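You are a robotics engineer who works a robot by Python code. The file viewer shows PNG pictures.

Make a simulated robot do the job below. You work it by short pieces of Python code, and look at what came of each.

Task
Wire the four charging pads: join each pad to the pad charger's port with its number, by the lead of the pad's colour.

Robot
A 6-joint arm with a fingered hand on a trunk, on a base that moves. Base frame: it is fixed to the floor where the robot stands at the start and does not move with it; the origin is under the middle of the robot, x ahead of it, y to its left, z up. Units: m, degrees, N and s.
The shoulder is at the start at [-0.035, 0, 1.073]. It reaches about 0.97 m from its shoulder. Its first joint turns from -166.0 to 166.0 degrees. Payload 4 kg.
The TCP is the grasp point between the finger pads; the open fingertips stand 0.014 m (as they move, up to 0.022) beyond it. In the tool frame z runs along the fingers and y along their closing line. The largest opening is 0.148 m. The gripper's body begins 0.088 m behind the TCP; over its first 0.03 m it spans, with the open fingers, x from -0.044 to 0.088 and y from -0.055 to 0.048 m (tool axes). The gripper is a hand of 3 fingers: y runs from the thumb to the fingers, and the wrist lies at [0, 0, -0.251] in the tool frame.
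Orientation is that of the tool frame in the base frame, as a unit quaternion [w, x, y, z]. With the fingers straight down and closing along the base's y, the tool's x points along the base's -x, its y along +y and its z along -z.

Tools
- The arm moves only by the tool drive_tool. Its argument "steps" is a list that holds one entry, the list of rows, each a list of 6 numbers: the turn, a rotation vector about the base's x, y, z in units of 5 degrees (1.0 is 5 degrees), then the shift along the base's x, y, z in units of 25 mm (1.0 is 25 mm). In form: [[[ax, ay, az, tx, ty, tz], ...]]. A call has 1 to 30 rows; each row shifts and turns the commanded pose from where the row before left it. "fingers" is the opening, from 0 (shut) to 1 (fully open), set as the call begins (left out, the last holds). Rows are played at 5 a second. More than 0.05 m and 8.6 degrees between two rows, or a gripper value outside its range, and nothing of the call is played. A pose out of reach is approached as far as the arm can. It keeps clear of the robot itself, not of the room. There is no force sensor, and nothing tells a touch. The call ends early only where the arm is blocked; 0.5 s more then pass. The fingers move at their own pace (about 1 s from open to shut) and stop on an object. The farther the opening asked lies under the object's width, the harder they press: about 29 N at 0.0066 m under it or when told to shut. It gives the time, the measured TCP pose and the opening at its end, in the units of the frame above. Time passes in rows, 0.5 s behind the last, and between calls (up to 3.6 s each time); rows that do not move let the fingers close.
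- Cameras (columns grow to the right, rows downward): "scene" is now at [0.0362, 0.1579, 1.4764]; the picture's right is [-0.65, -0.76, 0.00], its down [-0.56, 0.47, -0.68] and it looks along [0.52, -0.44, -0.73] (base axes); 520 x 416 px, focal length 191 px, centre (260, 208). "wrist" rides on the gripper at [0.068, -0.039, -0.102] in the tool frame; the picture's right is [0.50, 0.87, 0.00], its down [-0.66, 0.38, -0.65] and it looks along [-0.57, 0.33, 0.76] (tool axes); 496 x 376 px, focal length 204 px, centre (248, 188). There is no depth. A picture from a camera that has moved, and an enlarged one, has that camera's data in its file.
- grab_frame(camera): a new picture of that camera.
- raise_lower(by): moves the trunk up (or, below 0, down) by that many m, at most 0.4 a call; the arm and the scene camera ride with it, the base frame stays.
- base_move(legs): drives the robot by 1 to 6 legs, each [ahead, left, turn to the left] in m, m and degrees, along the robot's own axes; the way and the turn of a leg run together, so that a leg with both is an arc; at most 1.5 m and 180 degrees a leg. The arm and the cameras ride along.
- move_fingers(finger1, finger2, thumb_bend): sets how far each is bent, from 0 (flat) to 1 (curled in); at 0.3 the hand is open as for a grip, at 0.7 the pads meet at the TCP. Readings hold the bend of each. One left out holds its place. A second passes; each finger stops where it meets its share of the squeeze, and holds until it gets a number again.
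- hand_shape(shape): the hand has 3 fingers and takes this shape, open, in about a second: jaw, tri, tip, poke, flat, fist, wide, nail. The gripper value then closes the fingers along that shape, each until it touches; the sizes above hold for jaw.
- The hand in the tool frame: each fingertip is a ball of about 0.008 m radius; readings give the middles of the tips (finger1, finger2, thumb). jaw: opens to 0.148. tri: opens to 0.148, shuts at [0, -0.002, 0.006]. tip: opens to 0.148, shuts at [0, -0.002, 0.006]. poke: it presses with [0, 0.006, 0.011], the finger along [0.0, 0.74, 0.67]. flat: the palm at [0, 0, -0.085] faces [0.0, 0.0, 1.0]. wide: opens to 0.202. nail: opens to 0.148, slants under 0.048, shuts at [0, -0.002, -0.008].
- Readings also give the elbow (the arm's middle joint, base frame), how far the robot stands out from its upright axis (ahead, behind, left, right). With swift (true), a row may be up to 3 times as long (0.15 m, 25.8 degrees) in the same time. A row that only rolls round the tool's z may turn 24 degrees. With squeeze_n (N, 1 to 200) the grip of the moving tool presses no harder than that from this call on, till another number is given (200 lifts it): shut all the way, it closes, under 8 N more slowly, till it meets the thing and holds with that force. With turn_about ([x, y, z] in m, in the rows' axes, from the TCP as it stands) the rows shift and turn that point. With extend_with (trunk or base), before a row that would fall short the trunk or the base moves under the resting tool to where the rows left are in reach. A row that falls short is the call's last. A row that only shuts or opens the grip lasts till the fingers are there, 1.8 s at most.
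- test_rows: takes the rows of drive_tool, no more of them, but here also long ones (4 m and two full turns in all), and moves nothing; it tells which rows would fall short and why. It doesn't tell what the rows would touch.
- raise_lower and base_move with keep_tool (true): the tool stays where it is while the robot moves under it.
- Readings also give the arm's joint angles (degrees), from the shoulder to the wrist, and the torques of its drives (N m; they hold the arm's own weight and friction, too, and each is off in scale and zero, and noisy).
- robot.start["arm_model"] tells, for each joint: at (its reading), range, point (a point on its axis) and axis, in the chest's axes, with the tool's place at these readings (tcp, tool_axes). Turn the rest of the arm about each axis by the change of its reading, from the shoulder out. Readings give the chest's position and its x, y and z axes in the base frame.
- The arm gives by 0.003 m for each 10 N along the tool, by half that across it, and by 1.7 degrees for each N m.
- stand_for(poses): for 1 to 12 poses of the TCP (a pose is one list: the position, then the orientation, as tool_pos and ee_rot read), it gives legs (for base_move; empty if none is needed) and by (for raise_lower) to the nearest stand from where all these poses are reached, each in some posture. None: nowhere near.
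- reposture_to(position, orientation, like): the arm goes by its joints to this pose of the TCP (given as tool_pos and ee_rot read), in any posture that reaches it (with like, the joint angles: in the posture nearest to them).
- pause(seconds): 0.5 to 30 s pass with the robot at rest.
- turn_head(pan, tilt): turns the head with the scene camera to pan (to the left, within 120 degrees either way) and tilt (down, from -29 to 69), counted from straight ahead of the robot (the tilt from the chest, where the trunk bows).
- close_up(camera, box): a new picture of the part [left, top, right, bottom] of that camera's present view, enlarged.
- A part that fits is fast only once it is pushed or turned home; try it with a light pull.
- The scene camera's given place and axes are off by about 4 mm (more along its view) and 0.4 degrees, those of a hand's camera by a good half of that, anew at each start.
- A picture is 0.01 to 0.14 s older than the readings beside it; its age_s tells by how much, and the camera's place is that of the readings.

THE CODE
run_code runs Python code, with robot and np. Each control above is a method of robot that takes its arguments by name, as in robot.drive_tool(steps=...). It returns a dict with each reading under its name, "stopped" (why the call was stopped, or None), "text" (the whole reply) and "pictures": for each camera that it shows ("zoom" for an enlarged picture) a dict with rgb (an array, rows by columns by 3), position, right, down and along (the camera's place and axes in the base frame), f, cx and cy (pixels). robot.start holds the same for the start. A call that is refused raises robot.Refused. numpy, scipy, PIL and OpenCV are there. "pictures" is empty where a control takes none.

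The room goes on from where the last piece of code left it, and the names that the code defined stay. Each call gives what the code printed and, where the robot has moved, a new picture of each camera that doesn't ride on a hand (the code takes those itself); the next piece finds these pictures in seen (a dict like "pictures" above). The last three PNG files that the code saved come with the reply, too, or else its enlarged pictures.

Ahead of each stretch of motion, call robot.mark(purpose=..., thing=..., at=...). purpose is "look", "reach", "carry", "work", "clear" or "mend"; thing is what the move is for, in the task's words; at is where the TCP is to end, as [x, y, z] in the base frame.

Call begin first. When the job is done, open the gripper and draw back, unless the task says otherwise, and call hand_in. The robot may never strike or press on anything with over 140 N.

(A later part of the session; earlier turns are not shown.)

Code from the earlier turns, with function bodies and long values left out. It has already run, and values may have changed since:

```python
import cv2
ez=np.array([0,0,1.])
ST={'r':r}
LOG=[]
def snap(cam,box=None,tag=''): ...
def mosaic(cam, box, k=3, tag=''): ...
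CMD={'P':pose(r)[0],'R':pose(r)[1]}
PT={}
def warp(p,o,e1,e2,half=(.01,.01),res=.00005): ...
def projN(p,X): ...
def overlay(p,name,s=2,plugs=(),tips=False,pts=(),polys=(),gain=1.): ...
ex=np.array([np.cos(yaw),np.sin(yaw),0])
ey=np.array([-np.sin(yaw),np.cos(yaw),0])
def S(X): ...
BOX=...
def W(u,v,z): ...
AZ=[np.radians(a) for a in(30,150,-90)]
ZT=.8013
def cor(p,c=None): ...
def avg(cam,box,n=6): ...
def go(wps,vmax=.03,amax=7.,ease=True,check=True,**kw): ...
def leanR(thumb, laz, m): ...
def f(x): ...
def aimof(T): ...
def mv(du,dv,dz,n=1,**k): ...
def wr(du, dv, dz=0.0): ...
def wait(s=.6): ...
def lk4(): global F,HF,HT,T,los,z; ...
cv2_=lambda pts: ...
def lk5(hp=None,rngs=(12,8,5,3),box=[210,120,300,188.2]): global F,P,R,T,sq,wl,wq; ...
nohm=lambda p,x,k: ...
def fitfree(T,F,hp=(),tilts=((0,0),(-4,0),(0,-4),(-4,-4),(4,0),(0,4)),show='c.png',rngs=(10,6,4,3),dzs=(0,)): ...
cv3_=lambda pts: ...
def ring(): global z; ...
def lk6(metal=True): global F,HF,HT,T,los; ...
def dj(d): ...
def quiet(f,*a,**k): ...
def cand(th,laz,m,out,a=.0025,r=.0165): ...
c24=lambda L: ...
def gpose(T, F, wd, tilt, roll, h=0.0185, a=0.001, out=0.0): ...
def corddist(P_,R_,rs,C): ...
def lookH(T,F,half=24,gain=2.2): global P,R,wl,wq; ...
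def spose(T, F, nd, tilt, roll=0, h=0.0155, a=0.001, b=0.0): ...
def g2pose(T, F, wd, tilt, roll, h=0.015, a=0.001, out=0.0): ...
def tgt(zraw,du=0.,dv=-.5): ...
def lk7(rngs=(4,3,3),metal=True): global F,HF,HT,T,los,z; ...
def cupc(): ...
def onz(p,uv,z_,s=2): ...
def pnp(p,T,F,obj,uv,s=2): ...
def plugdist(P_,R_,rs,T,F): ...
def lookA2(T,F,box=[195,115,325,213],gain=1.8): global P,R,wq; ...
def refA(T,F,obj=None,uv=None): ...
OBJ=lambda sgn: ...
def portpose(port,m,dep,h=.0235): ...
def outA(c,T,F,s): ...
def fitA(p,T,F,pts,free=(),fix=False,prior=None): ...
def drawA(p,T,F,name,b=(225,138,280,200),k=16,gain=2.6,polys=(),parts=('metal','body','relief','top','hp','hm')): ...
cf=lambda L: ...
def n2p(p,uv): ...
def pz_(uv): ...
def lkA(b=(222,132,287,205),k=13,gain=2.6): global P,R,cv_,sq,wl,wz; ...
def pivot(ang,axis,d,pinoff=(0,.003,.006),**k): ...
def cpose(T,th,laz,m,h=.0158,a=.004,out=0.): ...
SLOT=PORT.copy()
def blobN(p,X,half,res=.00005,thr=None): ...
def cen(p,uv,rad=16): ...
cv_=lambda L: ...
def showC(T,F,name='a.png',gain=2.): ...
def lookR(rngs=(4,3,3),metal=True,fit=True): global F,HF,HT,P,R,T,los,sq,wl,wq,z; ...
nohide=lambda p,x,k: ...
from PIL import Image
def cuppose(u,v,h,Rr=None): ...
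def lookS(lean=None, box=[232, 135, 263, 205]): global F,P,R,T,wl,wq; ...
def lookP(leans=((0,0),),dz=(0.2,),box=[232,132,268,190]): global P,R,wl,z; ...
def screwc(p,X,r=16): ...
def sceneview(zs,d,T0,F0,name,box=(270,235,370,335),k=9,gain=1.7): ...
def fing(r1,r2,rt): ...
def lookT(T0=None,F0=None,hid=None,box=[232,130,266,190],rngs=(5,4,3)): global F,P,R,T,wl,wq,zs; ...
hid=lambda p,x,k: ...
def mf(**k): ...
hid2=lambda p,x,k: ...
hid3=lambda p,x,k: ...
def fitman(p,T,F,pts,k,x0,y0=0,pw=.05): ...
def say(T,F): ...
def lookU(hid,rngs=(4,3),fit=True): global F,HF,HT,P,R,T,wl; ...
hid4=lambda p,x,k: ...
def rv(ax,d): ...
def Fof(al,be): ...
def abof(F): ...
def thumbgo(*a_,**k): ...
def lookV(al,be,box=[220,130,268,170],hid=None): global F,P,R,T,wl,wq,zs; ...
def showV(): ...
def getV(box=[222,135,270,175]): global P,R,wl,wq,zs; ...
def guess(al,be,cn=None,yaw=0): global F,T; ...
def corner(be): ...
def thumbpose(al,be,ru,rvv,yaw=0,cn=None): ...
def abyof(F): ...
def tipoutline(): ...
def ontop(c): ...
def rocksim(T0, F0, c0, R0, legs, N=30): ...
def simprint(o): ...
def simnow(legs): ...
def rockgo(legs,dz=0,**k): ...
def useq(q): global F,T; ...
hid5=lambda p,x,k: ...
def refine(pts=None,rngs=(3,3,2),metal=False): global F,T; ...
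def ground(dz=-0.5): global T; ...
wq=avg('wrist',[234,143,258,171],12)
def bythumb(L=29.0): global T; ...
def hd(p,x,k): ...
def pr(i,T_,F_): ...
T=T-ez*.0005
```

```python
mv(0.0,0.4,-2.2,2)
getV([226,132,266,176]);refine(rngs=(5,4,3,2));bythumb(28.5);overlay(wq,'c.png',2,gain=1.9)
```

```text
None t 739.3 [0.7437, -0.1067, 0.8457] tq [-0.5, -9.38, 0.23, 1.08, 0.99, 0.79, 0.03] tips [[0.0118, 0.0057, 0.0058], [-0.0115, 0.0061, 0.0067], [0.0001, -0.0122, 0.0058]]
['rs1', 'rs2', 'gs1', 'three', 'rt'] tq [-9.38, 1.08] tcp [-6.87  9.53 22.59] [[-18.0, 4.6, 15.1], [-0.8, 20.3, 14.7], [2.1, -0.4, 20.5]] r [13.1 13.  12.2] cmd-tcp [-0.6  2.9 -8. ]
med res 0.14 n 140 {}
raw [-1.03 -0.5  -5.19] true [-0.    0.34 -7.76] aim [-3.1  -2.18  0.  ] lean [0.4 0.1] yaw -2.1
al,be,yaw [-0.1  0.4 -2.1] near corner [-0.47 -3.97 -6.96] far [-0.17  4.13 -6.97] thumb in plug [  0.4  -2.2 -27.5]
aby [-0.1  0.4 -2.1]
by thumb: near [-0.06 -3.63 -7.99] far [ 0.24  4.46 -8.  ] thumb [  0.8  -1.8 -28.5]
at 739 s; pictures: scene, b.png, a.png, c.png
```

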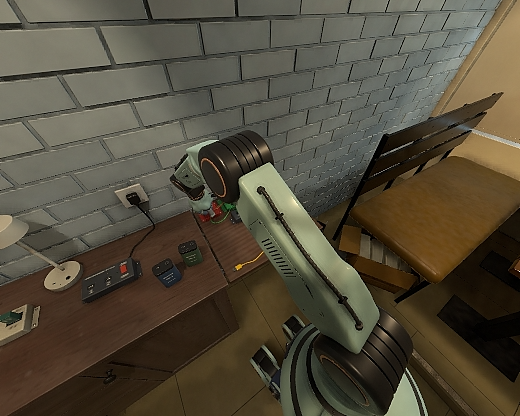

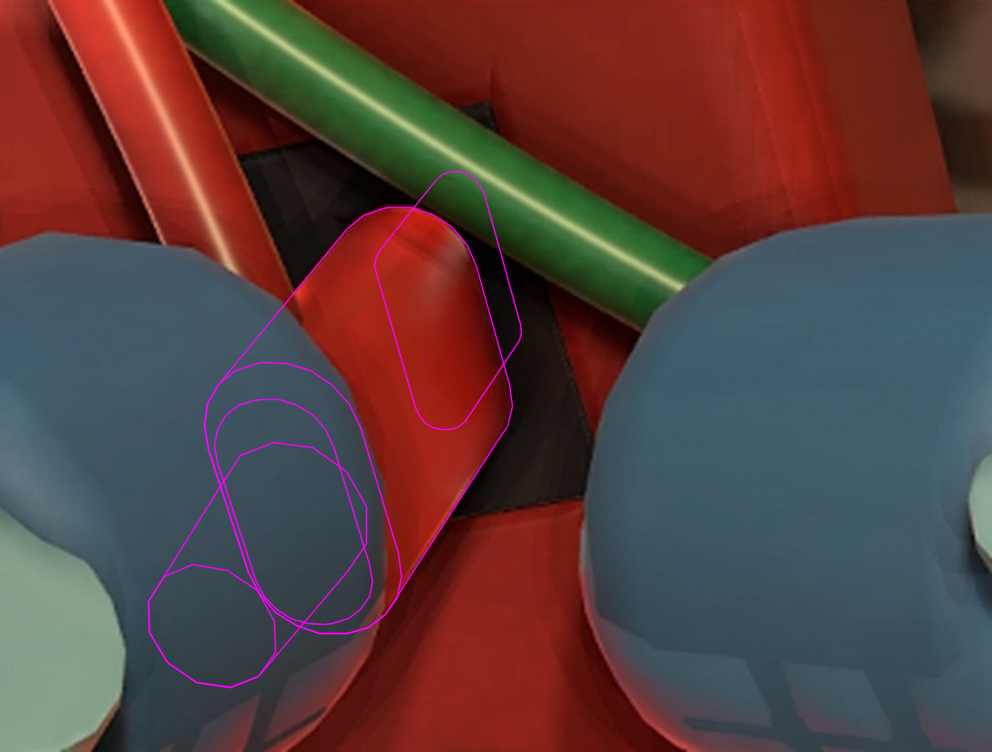

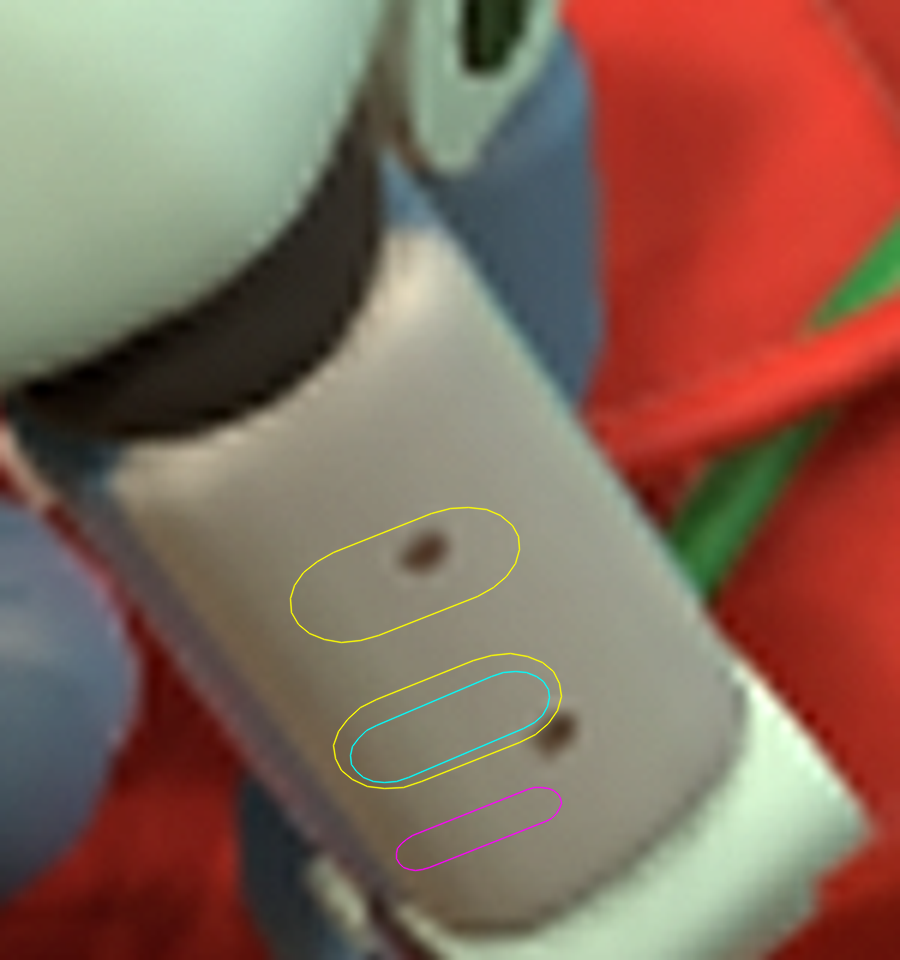

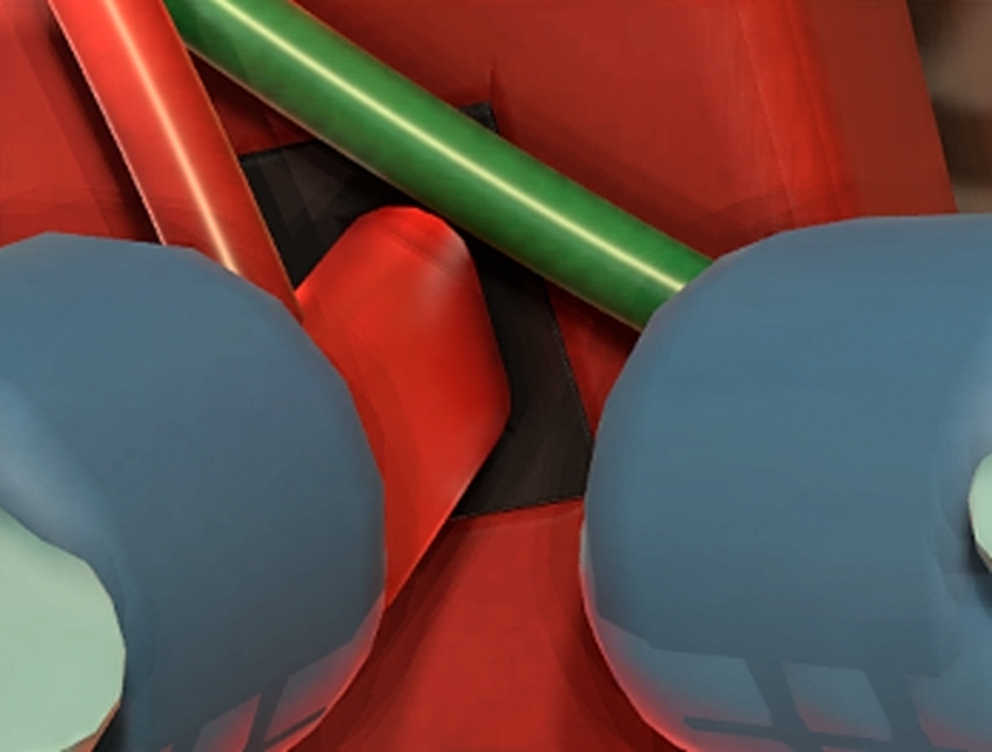

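```python
Pg=SLOT+(-ex*12+ey*8+ez*95)*.001
robot.mark(purpose="clear",thing="red lead's small plug, seated",at=[float(x) for x in Pg])
Pc,Rc=CMD['P'].copy(),CMD['R'].copy()
go([(Pc+ez*.012,Rc),(Pc+ez*.035,Rc),(Pg,leanR(315,0,0))],vmax=.014,amax=6)
for i in range(6): snap('wrist');LOG.pop()
wl=mosaic('wrist',[100,0,420,200],4,'loc');overlay(wl,'b.png',1,gain=1.3)
zs=avg('scene',[194,196,222,218.4],8);overlay(zs,'a.png',2,gain=1.5)
```

```text
rows 6 t 740.9 pos [ 0.7369 -0.1107  0.9192] err mm [ 0.6 -2.1  0. ] deg [-0.  -0.  -0.4] j [2.8, 40.9, 0.0, 64.0, 0.6, 65.4, -130.1] tq [1.16, -22.07, 0.17, -7.23, 0.08, -0.05, -0.04] bend [0.67, 0.67, 0.67] tips [[0.0118, 0.0057, 0.0058], [-0.0115, 0.0061, 0.0067], [0.0001, -0.0122, 0.0058]]
at 741 s; pictures: scene, b.png, a.png
```

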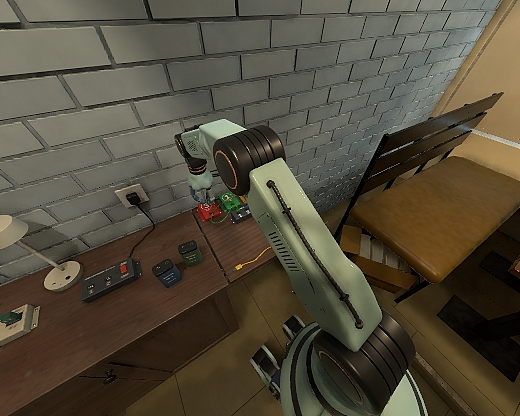

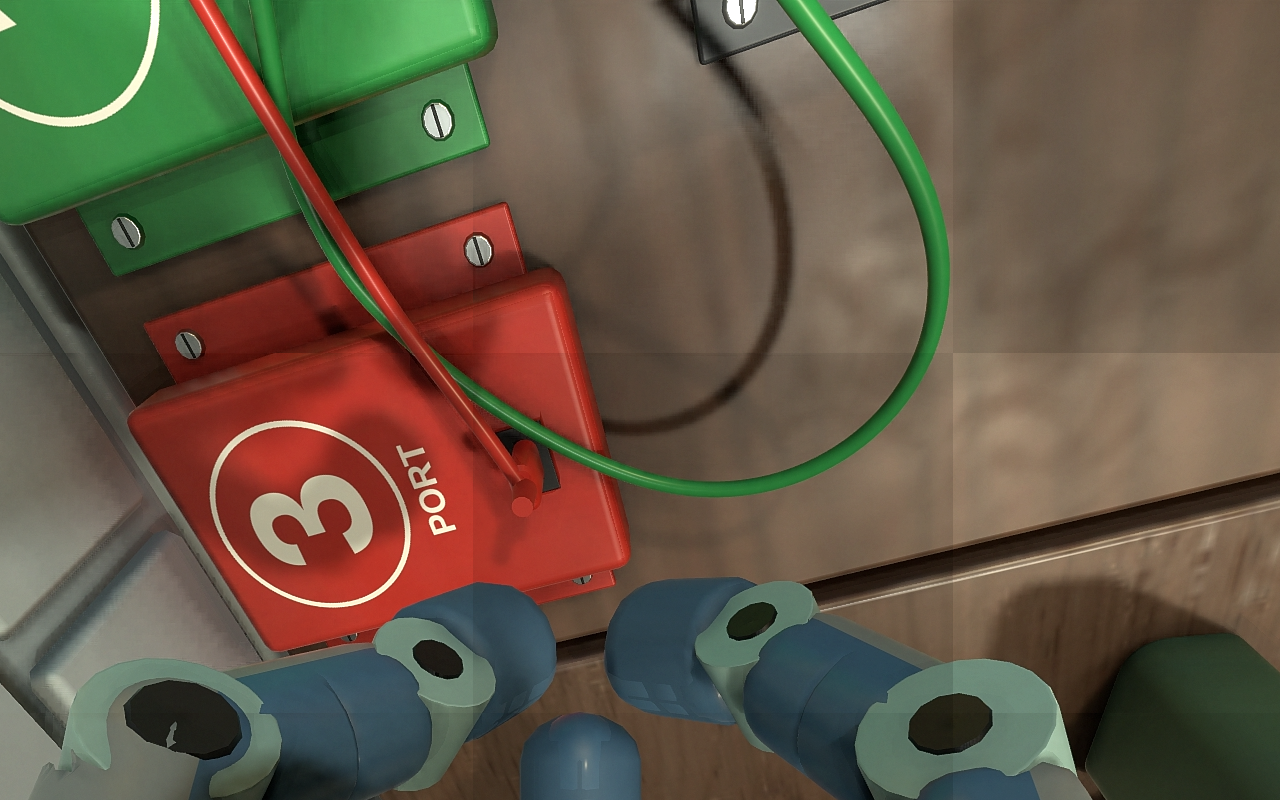

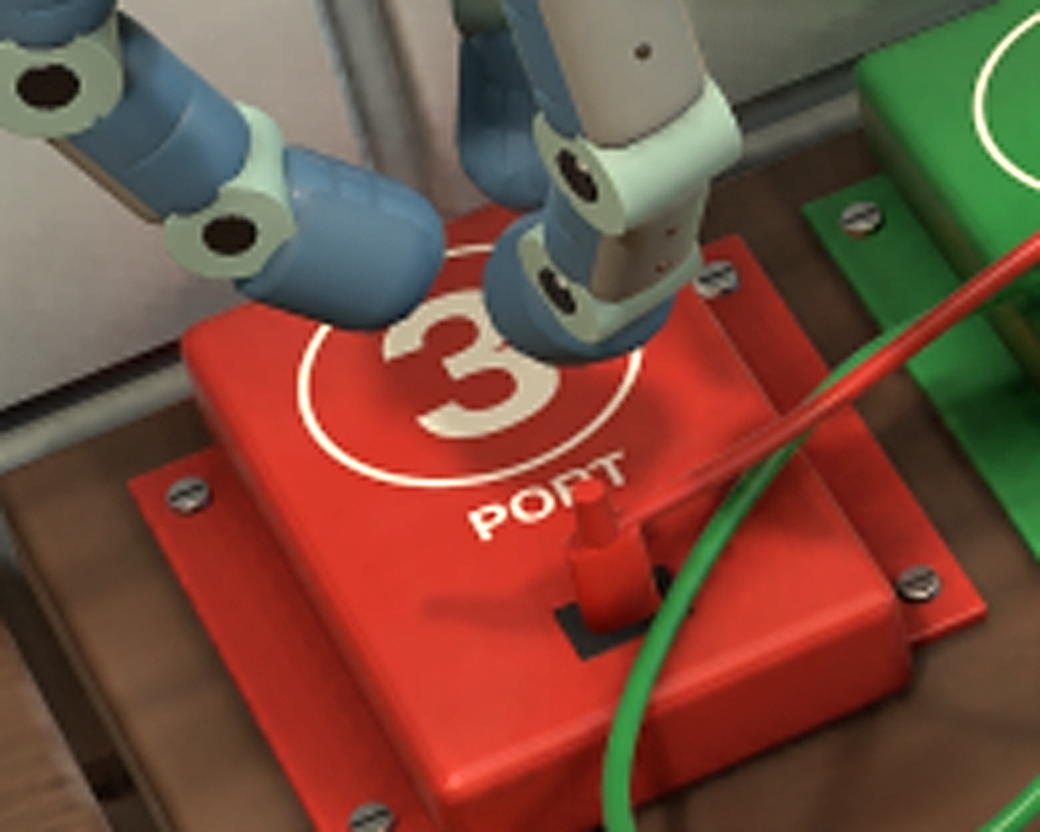

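```python
for k in ('ypad','bpad','gpad','rpad','p1','p2','p3','p4','ys1','ys2'): print(k,S(PT[k]).round(4))
print([k for k in BOX])
sm=mosaic('scene',[190,170,340,290],6,'ov');overlay(sm,'a.png',1,gain=1.4)
```

```text
ypad [ 0.7562 -0.2332  0.8242]
bpad [ 0.7561 -0.341   0.8242]
gpad [ 0.7563 -0.1253  0.8242]
rpad [ 0.7563 -0.0175  0.8242]
p1 [ 0.6834 -0.1193  0.8364]
p2 [ 0.6833 -0.1593  0.8364]
p3 [ 0.6834 -0.1992  0.8364]
p4 [ 0.6834 -0.2391  0.8365]
ys1 [ 0.7554 -0.1914  0.8054]
ys2 [ 0.8291 -0.1916  0.8053]
['shelf', 'charger', 'wall', 'sideboard', 'bank', 'gpad', 'bpad', 'rpad', 'ypad', 'gC', 'bA', 'bAr', 'gA', 'gAr']
at 741 s; pictures: a.png
```

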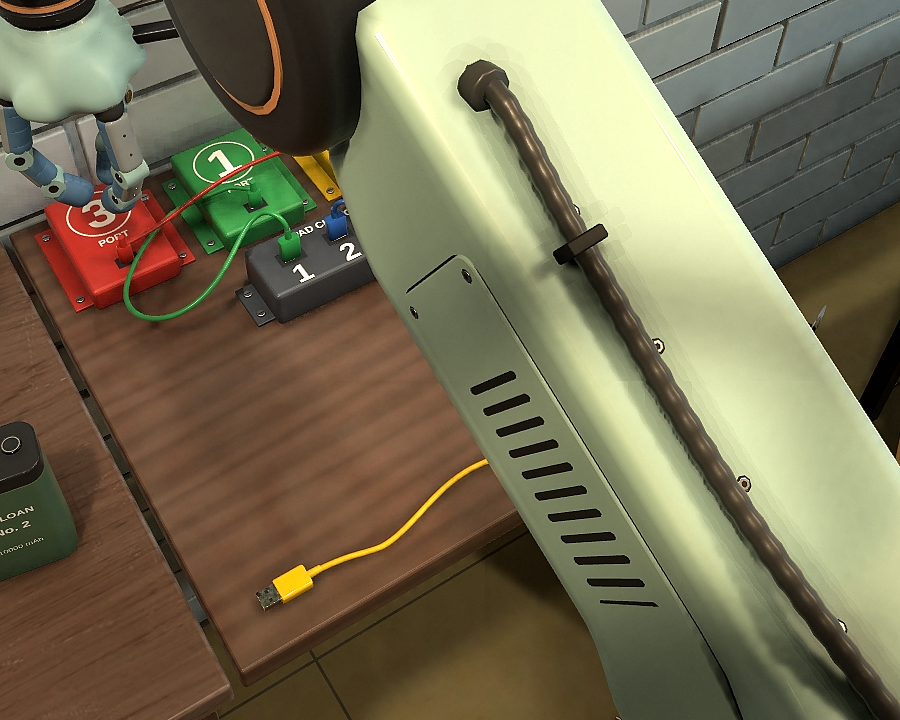

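```python
import inspect
s0=snap('scene');w0=snap('wrist')
Image.fromarray(cv2.resize(s0['rgb'],None,fx=2,fy=2,interpolation=cv2.INTER_CUBIC)).save('a.png')
Image.fromarray(cv2.resize(w0['rgb'],None,fx=2,fy=2,interpolation=cv2.INTER_CUBIC)).save('b.png')
c=cor(s0)
cs=np.array([projN(c,W(u,v,ZT)) for u,v in [(.438,.045),(.438,-.405),(.85,-.405),(.85,.045)]]);print(cs)
lo=cs.min(0)-10;hi=cs.max(0)+10
z0=snap('scene',[lo[0],lo[1],hi[0],hi[1]]);print(z0['rgb'].shape)
Image.fromarray(cv2.resize(z0['rgb'],None,fx=2,fy=2,interpolation=cv2.INTER_CUBIC)).save('c.png')
print(ST['r']['text'])
```

```text
[[230.758  281.7486]
 [322.8856 227.2513]
 [269.9388 177.8433]
 [192.2165 209.2965]]
(416, 520, 3)
t: 740.9
tool_pos: [0.7369, -0.1107, 0.9192]
ee_rot: [0.0, -0.317, 0.949, 0.0]
width: 0.0102
shape: jaw
bend: [0.67, 0.67, 0.67]
fingertips: [[0.0118, 0.0057, 0.0058], [-0.0115, 0.0061, 0.0067], [0.0001, -0.0122, 0.0058]]
joint angles: [2.8, 40.9, 0.0, 64.0, 0.6, 65.4, -130.1]
joint torques: [1.16, -22.07, 0.17, -7.23, 0.08, -0.05, -0.04]
elbow: [0.4077, -0.0935, 1.2781]
joints allow a turn about the tool's z of: [300.0, -40.0]
trunk travel left (down, up): [-0.225, 0.092]
robot x, y, heading: [0.1291, -0.0757, -0.1]
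stands out: [0.658, 0.303, 0.359, 0.26]
chest position: [0.0654, -0.0797, 1.0751]
chest axes: [[0.9856, 0.0, -0.1692], [0.0, 1.0, -0.0001], [0.1692, 0.0001, 0.9856]]
head pan, tilt: [-40.4, 47.0]
at 741 s; pictures: a.png, b.png, c.png
```

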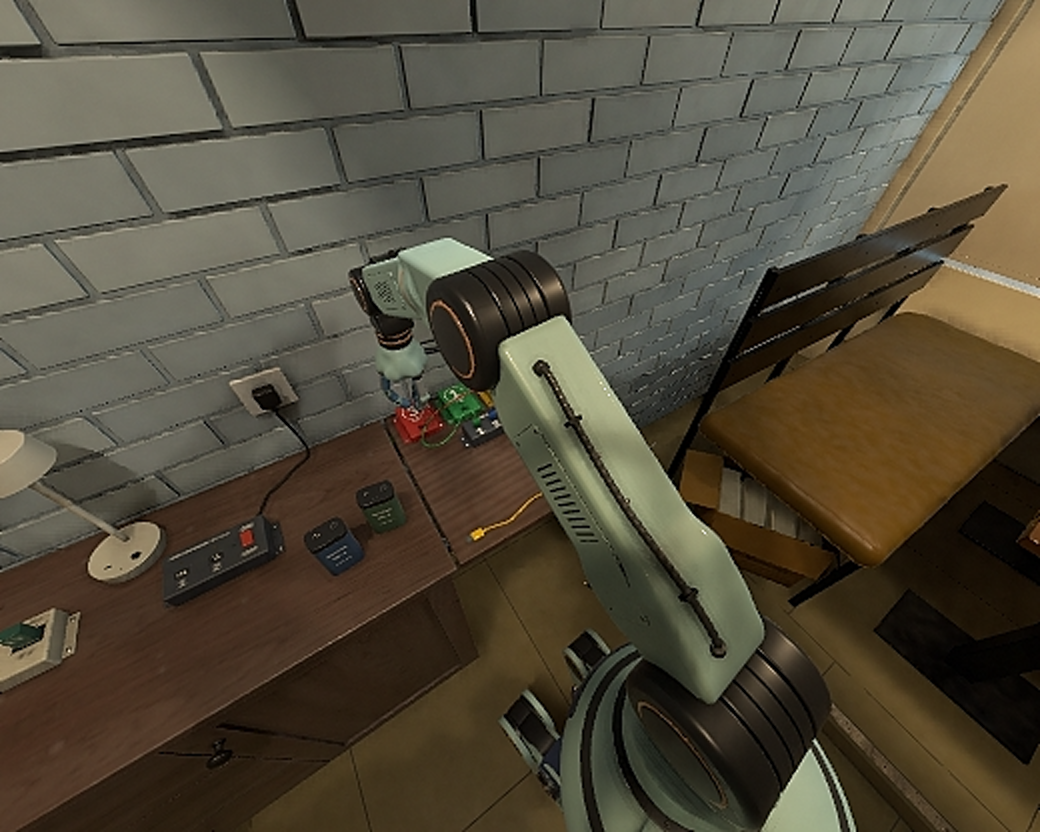

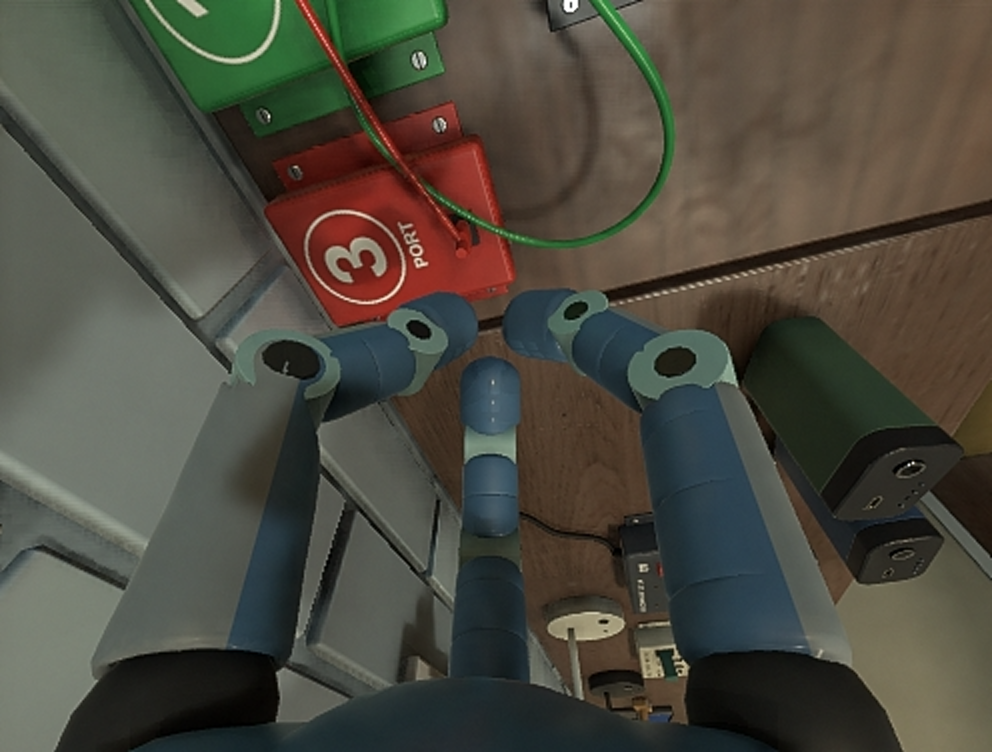

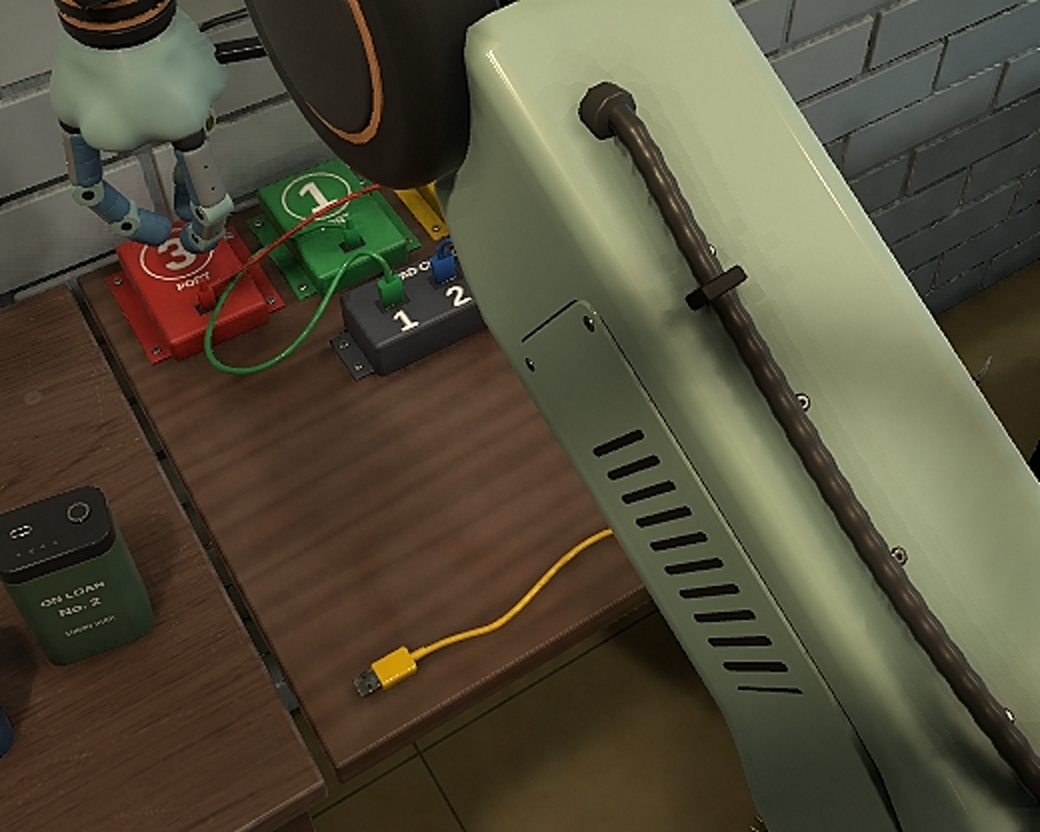

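```python
Xc=W(.475,-.37,ZT+.003);out=[]
for i,p in enumerate(LOG):
    try:
        c=cor(p);q=Xc-c['position'];d=q@c['along']
        if d<=0: continue
        u=projN(c,Xc);h_,w__=p['rgb'].shape[:2]
        if 10<u[0]<w__-10 and 10<u[1]<h_-10:
            px=p['rgb'][int(u[1])-1:int(u[1])+2,int(u[0])-1:int(u[0])+2].reshape(-1,3).mean(0)
            if px[0]>70 and px[2]<px[0]*.35 and px[1]>px[0]*.5: out.append((i,p['cam'],p['t'],round(c['f']/np.linalg.norm(q)/1000,2),u.round().tolist()))
    except Exception as e: pass
print(len(out));print(out[-60:])
```

```text
52
[(2, 'scene', 1.3, np.float64(0.2), [301.0, 201.0]), (3, 'scene', 1.3, np.float64(1.18), [638.0, 275.0]), (80, 'wrist', 45.0, np.float64(0.86), [215.0, 75.0]), (81, 'wrist', 45.0, np.float64(2.57), [645.0, 226.0]), (117, 'scene', 65.7, np.float64(0.22), [311.0, 225.0]), (118, 'scene', 65.7, np.float64(1.3), [757.0, 359.0]), (123, 'scene', 72.4, np.float64(0.22), [311.0, 225.0]), (124, 'scene', 72.4, np.float64(1.3), [517.0, 359.0]), (130, 'scene', 81.3, np.float64(0.22), [311.0, 225.0]), (136, 'scene', 81.3, np.float64(0.22), [311.0, 225.0]), (205, 'wrist', 109.1, np.float64(0.54), [210.0, 284.0]), (208, 'wrist', 109.1, np.float64(0.54), [210.0, 284.0]), (209, 'scene', 109.1, np.float64(0.22), [311.0, 225.0]), (214, 'wrist', 112.5, np.float64(0.54), [210.0, 284.0]), (215, 'wrist', 114.2, np.float64(0.54), [216.0, 295.0]), (219, 'wrist', 115.3, np.float64(0.55), [211.0, 314.0]), (223, 'wrist', 116.4, np.float64(0.55), [212.0, 315.0]), (305, 'wrist', 166.2, np.float64(0.55), [290.0, 280.0]), (306, 'scene', 166.2, np.float64(0.26), [333.0, 197.0]), (311, 'scene', 170.1, np.float64(0.26), [333.0, 197.0]), (389, 'wrist', 205.0, np.float64(0.42), [175.0, 281.0]), (401, 'scene', 209.4, np.float64(0.26), [333.0,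 197.0]), (403, 'scene', 209.4, np.float64(2.62), [476.0, 365.0]), (409, 'scene', 217.6, np.float64(2.62), [476.0, 365.0]), (413, 'scene', 222.5, np.float64(1.59), [797.0, 341.0]), (418, 'scene', 224.6, np.float64(1.59), [797.0, 341.0]), (426, 'scene', 227.3, np.float64(1.59), [797.0, 341.0]), (432, 'scene', 229.2, np.float64(1.59), [797.0, 341.0]), (444, 'scene', 241.7, np.float64(0.22), [311.0, 225.0]), (445, 'scene', 241.7, np.float64(0.98), [500.0, 381.0]), (447, 'scene', 246.5, np.float64(0.22), [311.0, 225.0]), (448, 'scene', 246.5, np.float64(0.98), [501.0, 426.0]), (449, 'wrist', 250.2, np.float64(0.49), [279.0, 260.0]), (460, 'wrist', 251.8, np.float64(0.49), [286.0, 268.0]), (515, 'scene', 280.9, np.float64(0.22), [311.0, 225.0]), (516, 'scene', 280.9, np.float64(1.3), [548.0, 447.0]), (521, 'scene', 280.9, np.float64(0.22), [311.0, 225.0]), (583, 'scene', 300.8, np.float64(0.22), [311.0, 225.0]), (584, 'scene', 300.8, np.float64(1.3), [548.0, 448.0]), (587, 'scene', 300.8, np.float64(0.22), [311.0, 225.0]), (604, 'scene', 312.5, np.float64(0.22), [311.0, 225.0]), (767, 'scene', 357.8, np.float64(1.61), [492.0, 368.0]), (800, 'scene', 381.5, np.float64(0.22), [311.0, 225.0]), (801, 'scene', 381.5, np.float64(0.81), [413.0, 314.0]), (873, 'scene', 446.2, np.float64(1.33), [466.0, 346.0]), (880, 'scene', 451.7, np.float64(1.15), [421.0, 264.0]), (884, 'scene', 457.8, np.float64(1.15), [421.0, 264.0]), (1143, 'scene', 542.3, np.float64(0.22), [311.0, 225.0]), (1144, 'scene', 542.3, np.float64(1.13), [332.0, 374.0]), (1270, 'scene', 611.2, np.float64(0.94), [383.0, 214.0]), (1272, 'scene', 613.7, np.float64(0.94), [383.0, 214.0]), (1279, 'scene', 632.5, np.float64(0.75), [289.0, 359.0])]
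at 741 s; pictures: none, as the robot has not moved
```

```python
def topv(p,u0,v0,hu,hv,zz,res=.0002,gain=1.3):
    im=warp(p,W(u0,v0,zz),-ey,-ex,(hv,hu),res);im=np.clip(im*gain,0,255).astype(np.uint8).copy();h_,w__=im.shape[:2]
    for v in np.arange(np.ceil((v0-hv)*100),np.floor((v0+hv)*100)+1):
        x=int(w__/2-(v/100-v0)/res);cv2.line(im,(x,0),(x,6),(255,255,255),1)
        if v%2==0: cv2.putText(im,str(int(v)),(x-10,18),0,.35,(255,255,255),1)
    for u in np.arange(np.ceil((u0-hu)*100),np.floor((u0+hu)*100)+1):
        y=int(h_/2-(u/100-u0)/res);cv2.line(im,(0,y),(6,y),(255,255,255),1);cv2.putText(im,str(int(u)),(8,y+4),0,.35,(255,255,255),1)
    return im
ims=[topv(LOG[i],.475,-.33,.04,.09,ZT+.003) for i in (81,403,1144,1279)]
Image.fromarray(np.vstack(ims)).save('a.png')
Image.fromarray(topv(LOG[3],.49,-.18,.07,.245,ZT+.002,.0004)).save('b.png')
```

```text
at 741 s; pictures: a.png, b.png
```

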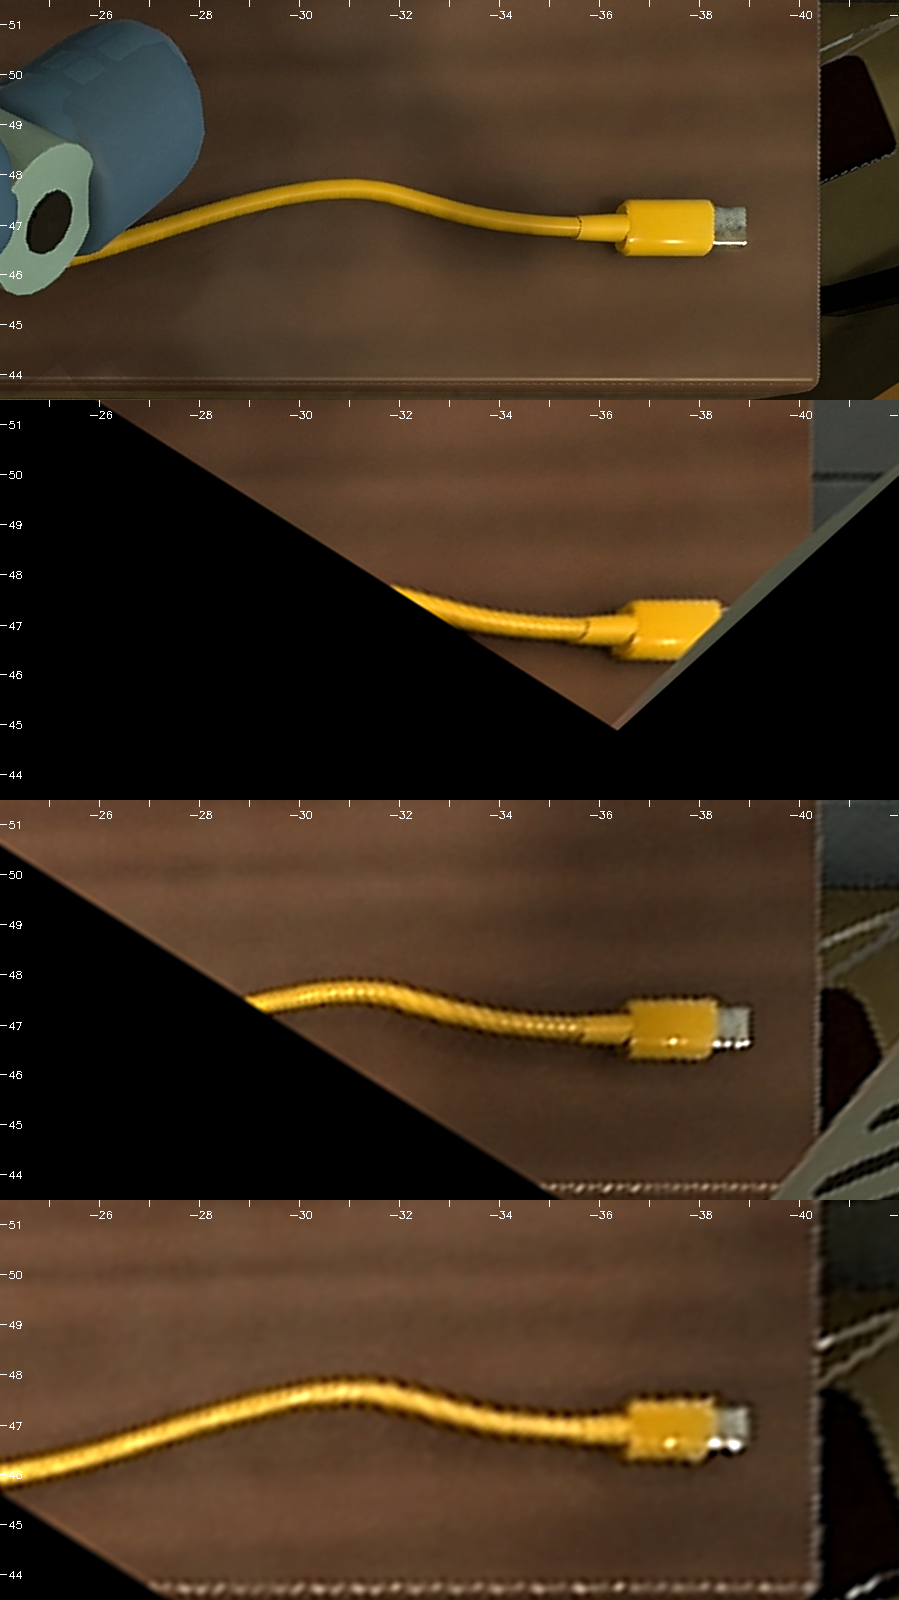

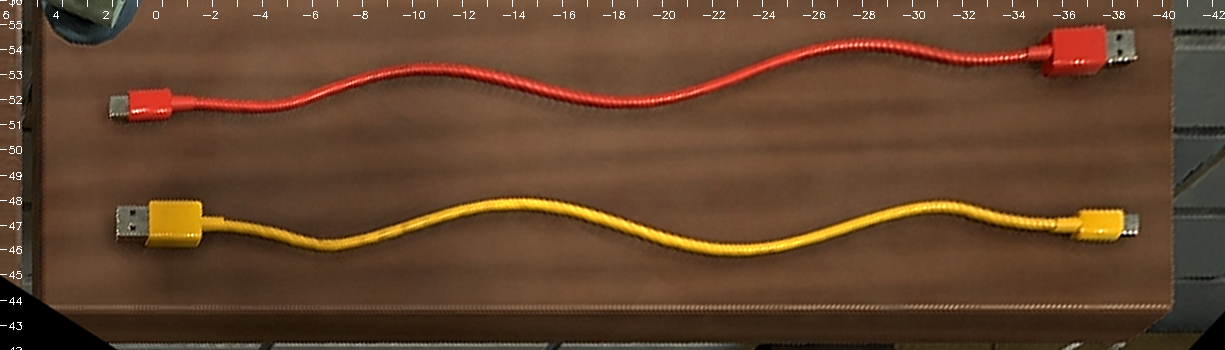

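```python
seen_t=set();rows=[]
for i,p in enumerate(LOG):
    if 't' not in p or p['t'] in seen_t or p['cam']!='wrist': continue
    seen_t.add(p['t']);tp=p['tips'];rs=[(t[0]*np.cos(a)+t[1]*np.sin(a))*1000 for t,a in zip(tp,AZ)]
    s=S(p['P']);th=np.degrees(np.arctan2(-(p['R'][:,1]@ey),-(p['R'][:,1]@ex)))%360;ln=np.degrees(np.arccos(-p['R'][2,2]))
    rows.append('%d t%.0f (%.3f %.3f %.4f) th%.0f l%.0f r %.1f %.1f %.1f'%(i,p['t'],*s,th,ln,*rs))
print(np.degrees(AZ));print(len(rows));print('\n'.join(rows[:170]))
```

```text
95 t54 (0.637 -0.418 0.8273) th271 l28 r 15.0 6.3 -12.0
98 t57 (0.635 -0.459 0.8079) th271 l28 r 26.3 26.5 -12.3
107 t59 (0.643 -0.442 0.8009) th268 l18 r 23.9 24.3 24.3
109 t60 (0.641 -0.446 0.7818) th268 l17 r 22.6 24.3 24.3
110 t62 (0.641 -0.444 0.7806) th268 l18 r 9.3 9.1 6.1
112 t63 (0.643 -0.445 0.7778) th269 l13 r 17.1 18.0 16.3
113 t66 (0.642 -0.445 0.7764) th269 l13 r 7.4 7.2 6.7
119 t71 (0.642 -0.445 0.7764) th269 l13 r 21.1 21.4 20.6
122 t72 (0.642 -0.451 0.7570) th272 l8 r 16.7 16.3 18.1
126 t75 (0.645 -0.451 0.7420) th273 l6 r 26.9 26.4 26.8
127 t76 (0.645 -0.451 0.7419) th273 l6 r 10.8 9.9 9.6
132 t81 (0.600 -0.190 1.1400) th270 l6 r 10.4 9.8 9.6
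142 t92 (0.676 -0.132 0.8751) th268 l17 r 10.7 9.8 9.6
147 t93 (0.685 -0.125 0.8668) th268 l18 r 10.7 9.8 9.6
164 t94 (0.685 -0.125 0.8629) th268 l18 r 10.7 9.8 9.6
168 t95 (0.685 -0.127 0.8615) th268 l18 r 10.7 10.8 7.7
171 t96 (0.685 -0.126 0.8568) th268 l18 r 10.3 10.0 8.1
177 t97 (0.685 -0.126 0.8554) th268 l18 r 10.8 10.3 7.2
180 t98 (0.685 -0.127 0.8536) th268 l18 r 10.8 10.3 7.2
183 t98 (0.684 -0.125 0.8513) th268 l18 r 9.0 9.6 7.2
186 t99 (0.685 -0.127 0.8470) th268 l18 r 9.0 9.6 5.1
192 t100 (0.684 -0.125 0.8517) th268 l18 r 14.3 14.4 11.2
195 t102 (0.686 -0.125 0.8482) th269 l18 r 10.3 9.9 7.6
198 t104 (0.685 -0.125 0.8520) th269 l18 r 10.3 9.1 10.0
205 t109 (0.405 -0.110 0.8701) th180 l8 r 24.6 24.3 24.8
214 t112 (0.406 -0.111 0.8707) th180 l8 r 24.6 24.3 24.8
215 t114 (0.407 -0.099 0.8225) th174 l14 r 16.4 18.1 17.4
219 t115 (0.414 -0.097 0.7956) th174 l14 r 17.5 18.2 17.4
223 t116 (0.412 -0.099 0.7935) th174 l14 r 9.6 9.4 8.6
225 t121 (0.759 -0.131 0.8644) th270 l14 r 8.0 9.3 7.2
233 t122 (0.756 -0.131 0.8467) th271 l11 r 8.0 9.3 7.2
236 t123 (0.757 -0.130 0.8427) th271 l11 r 8.0 9.3 7.2
239 t124 (0.758 -0.132 0.8409) th271 l11 r 7.4 8.9 6.8
245 t125 (0.757 -0.131 0.8388) th271 l11 r 7.4 7.9 6.8
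248 t125 (0.758 -0.132 0.8363) th271 l11 r 6.9 7.9 5.0
251 t126 (0.757 -0.131 0.8377) th271 l11 r 7.7 7.7 5.0
254 t127 (0.757 -0.127 0.8435) th270 l4 r 13.1 13.6 10.5
258 t129 (0.758 -0.131 0.8366) th270 l4 r 5.1 6.0 2.7
263 t130 (0.758 -0.128 0.8393) th270 l4 r 16.8 17.1 16.4
270 t133 (0.760 -0.113 0.8647) th180 l17 r 18.5 18.4 18.9
274 t135 (0.758 -0.117 0.8448) th180 l17 r 17.6 18.4 18.9
277 t137 (0.758 -0.117 0.8445) th180 l17 r 9.8 8.4 10.3
282 t149 (0.761 -0.120 0.8444) th185 l7 r 8.9 7.3 10.3
285 t150 (0.761 -0.122 0.8425) th190 l4 r 8.4 7.3 10.3
288 t151 (0.759 -0.120 0.8419) th190 l4 r 8.4 5.9 9.3
291 t154 (0.757 -0.127 0.8655) th240 l1 r 17.3 17.6 17.9
298 t156 (0.754 -0.072 0.8481) th240 l0 r 11.8 24.1 12.2
301 t159 (0.757 -0.073 0.8302) th240 l0 r 5.5 13.8 5.1
302 t161 (0.757 -0.071 0.8743) th240 l0 r 6.5 13.8 3.9
305 t166 (0.476 -0.111 0.8608) th135 l0 r 5.1 14.4 4.9
310 t170 (0.441 -0.117 0.8656) th153 l0 r 18.5 17.8 18.8
315 t174 (0.405 -0.115 0.8208) th51 l5 r 18.5 17.8 18.8
317 t175 (0.406 -0.116 0.7976) th51 l5 r 18.5 17.8 18.8
319 t176 (0.406 -0.117 0.7967) th51 l5 r 9.5 6.9 6.9
324 t178 (0.406 -0.116 0.7943) th51 l5 r 16.5 16.2 16.3
326 t179 (0.409 -0.113 0.7956) th68 l5 r 16.5 16.2 16.3
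327 t181 (0.410 -0.114 0.7980) th68 l5 r 11.5 12.2 8.3
330 t185 (0.756 -0.125 0.8581) th161 l5 r 9.2 8.3 7.0
336 t186 (0.758 -0.129 0.8466) th157 l5 r 9.2 8.3 7.0
339 t186 (0.758 -0.129 0.8432) th157 l5 r 9.2 8.3 7.0
342 t188 (0.757 -0.129 0.8436) th156 l5 r 8.9 8.3 7.0
345 t189 (0.757 -0.129 0.8413) th156 l5 r 6.9 4.8 6.7
348 t190 (0.757 -0.128 0.8389) th157 l5 r 8.2 11.8 3.3
352 t192 (0.753 -0.129 0.8368) th159 l9 r 8.3 11.4 2.7
355 t193 (0.758 -0.129 0.8405) th157 l0 r 9.0 5.3 9.0
358 t194 (0.757 -0.131 0.8395) th157 l6 r 9.0 5.3 9.0
361 t196 (0.755 -0.123 0.8567) th130 l0 r 14.1 14.3 14.9
364 t199 (0.756 -0.115 0.8549) th125 l16 r 6.5 7.9 7.9
369 t200 (0.757 -0.125 0.8564) th124 l1 r 6.5 7.9 8.1
374 t202 (0.757 -0.126 0.8542) th124 l1 r 6.5 7.9 8.5
379 t202 (0.759 -0.127 0.8510) th124 l1 r 5.7 6.5 7.6
384 t203 (0.759 -0.127 0.8515) th124 l1 r 5.7 6.5 7.6
389 t205 (0.760 -0.128 0.8922) th124 l1 r 22.2 22.1 23.6
398 t209 (0.588 -0.357 0.8487) th268 l28 r 22.7 23.1 23.6
404 t210 (0.590 -0.355 0.8197) th268 l28 r 21.1 21.3 23.6
406 t216 (0.589 -0.355 0.8182) th268 l28 r 12.6 12.7 10.0
408 t218 (0.589 -0.369 0.8272) th268 l28 r 12.6 12.7 10.0
411 t222 (0.587 -0.474 0.7913) th270 l2 r 12.6 12.7 10.0
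414 t225 (0.587 -0.474 0.7914) th270 l2 r 26.4 26.5 26.6
420 t226 (0.578 -0.460 0.7352) th270 l1 r 27.0 26.5 26.6
422 t227 (0.581 -0.457 0.7054) th270 l1 r 27.0 26.5 26.6
428 t229 (0.582 -0.441 0.6986) th270 l10 r 27.0 26.5 26.6
434 t232 (0.582 -0.441 0.6985) th270 l10 r 17.9 21.1 14.2
435 t233 (0.582 -0.441 0.6985) th270 l10 r 12.5 21.1 12.0
437 t234 (0.583 -0.440 0.6979) th285 l12 r 13.9 14.5 15.3
438 t235 (0.581 -0.441 0.6979) th285 l12 r 13.9 14.5 15.3
440 t235 (0.581 -0.441 0.6978) th285 l12 r 18.5 17.9 18.6
442 t237 (0.581 -0.441 0.6978) th285 l12 r 10.0 10.7 9.8
443 t242 (0.584 -0.534 0.9543) th255 l3 r 10.0 10.7 9.8
446 t246 (0.634 -0.461 0.9501) th100 l6 r 9.7 10.7 8.6
449 t250 (0.685 -0.163 0.8909) th90 l9 r 9.7 10.7 8.6
459 t252 (0.684 -0.155 0.8730) th89 l9 r 9.7 10.7 8.6
464 t253 (0.685 -0.153 0.8687) th89 l9 r 9.7 10.7 8.6
467 t254 (0.684 -0.155 0.8652) th89 l9 r 9.7 10.1 8.6
472 t255 (0.685 -0.154 0.8633) th89 l9 r 9.6 9.7 7.0
476 t258 (0.685 -0.155 0.8634) th89 l8 r 10.7 11.0 8.8
480 t259 (0.684 -0.154 0.8608) th89 l8 r 9.1 9.2 6.7
484 t260 (0.685 -0.156 0.8556) th89 l8 r 8.7 9.2 6.7
488 t261 (0.683 -0.154 0.8528) th89 l8 r 8.7 8.4 6.7
491 t263 (0.684 -0.155 0.8733) th89 l8 r 17.5 18.2 18.5
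500 t266 (0.685 -0.120 0.8749) th150 l9 r 19.8 17.4 18.5
505 t267 (0.684 -0.121 0.8751) th150 l9 r 32.3 17.4 18.5
506 t268 (0.684 -0.121 0.8752) th150 l9 r 49.7 17.4 18.5
509 t271 (0.685 -0.121 0.8549) th150 l9 r 13.6 15.4 14.8
510 t274 (0.684 -0.121 0.8545) th150 l9 r 11.2 8.2 8.8
511 t275 (0.685 -0.121 0.8519) th150 l9 r 9.6 8.2 8.8
512 t278 (0.685 -0.121 0.9285) th150 l9 r 40.6 18.8 19.3
514 t281 (0.685 -0.445 0.8655) th150 l6 r 19.8 18.7 19.3
523 t283 (0.669 -0.448 0.7630) th148 l2 r 18.3 18.7 19.3
524 t284 (0.672 -0.448 0.7647) th148 l2 r 10.4 6.0 8.7
526 t285 (0.672 -0.448 0.7647) th148 l2 r 7.0 2.6 4.6
528 t288 (0.756 -0.349 0.8591) th151 l9 r 7.0 2.6 4.6
542 t289 (0.756 -0.347 0.8458) th152 l11 r 7.0 2.6 4.6
546 t290 (0.754 -0.349 0.8476) th152 l11 r 7.0 2.6 4.6
550 t290 (0.755 -0.348 0.8454) th152 l11 r 7.0 2.5 4.6
554 t291 (0.755 -0.348 0.8438) th152 l11 r 7.4 2.5 3.5
560 t292 (0.754 -0.348 0.8414) th152 l11 r 7.4 2.5 3.6
564 t293 (0.755 -0.347 0.8371) th152 l11 r 6.0 6.8 4.4
572 t294 (0.753 -0.353 0.8403) th152 l11 r 7.1 5.3 5.3
577 t296 (0.760 -0.348 0.8802) th135 l3 r 7.0 5.3 5.3
582 t301 (0.699 -0.429 0.8601) th150 l5 r 17.9 18.6 18.4
589 t302 (0.704 -0.428 0.8118) th137 l0 r 15.5 15.2 14.9
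591 t304 (0.703 -0.427 0.8109) th137 l0 r 6.2 6.1 5.9
593 t306 (0.703 -0.427 0.8110) th137 l0 r 13.8 14.1 13.8
595 t307 (0.701 -0.432 0.8000) th150 l5 r 15.4 14.5 14.8
596 t308 (0.701 -0.432 0.7999) th150 l5 r 10.1 9.9 9.8
599 t310 (0.702 -0.433 0.8027) th150 l5 r 8.3 6.8 11.9
600 t312 (0.697 -0.453 0.8209) th141 l2 r 17.3 17.6 18.1
609 t318 (0.679 -0.443 0.8098) th21 l0 r 17.3 17.6 18.1
615 t319 (0.677 -0.443 0.7813) th21 l0 r 17.3 17.6 18.1
619 t320 (0.677 -0.443 0.7814) th21 l0 r 9.7 7.6 6.5
622 t325 (0.756 -0.345 0.8608) th153 l3 r 10.2 6.6 6.5
627 t326 (0.755 -0.346 0.8480) th153 l3 r 10.2 6.6 6.5
631 t326 (0.756 -0.346 0.8456) th154 l4 r 10.2 6.6 6.5
636 t327 (0.755 -0.345 0.8454) th154 l4 r 9.5 6.6 6.5
641 t328 (0.757 -0.346 0.8474) th155 l2 r 10.1 6.6 6.5
646 t328 (0.757 -0.345 0.8472) th155 l2 r 10.1 6.6 6.5
651 t329 (0.757 -0.346 0.8470) th155 l2 r 10.1 6.6 6.5
656 t329 (0.757 -0.347 0.8473) th155 l2 r 10.1 6.6 6.5
661 t330 (0.757 -0.346 0.8464) th155 l2 r 9.8 6.6 6.5
666 t330 (0.757 -0.346 0.8471) th155 l2 r 9.8 6.6 6.5
671 t332 (0.757 -0.347 0.8461) th155 l2 r 9.8 6.6 6.5
676 t332 (0.757 -0.347 0.8486) th155 l2 r 9.8 6.6 6.5
681 t333 (0.756 -0.346 0.8480) th155 l2 r 9.8 6.6 6.5
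at 741 s; pictures: none, as the robot has not moved
```

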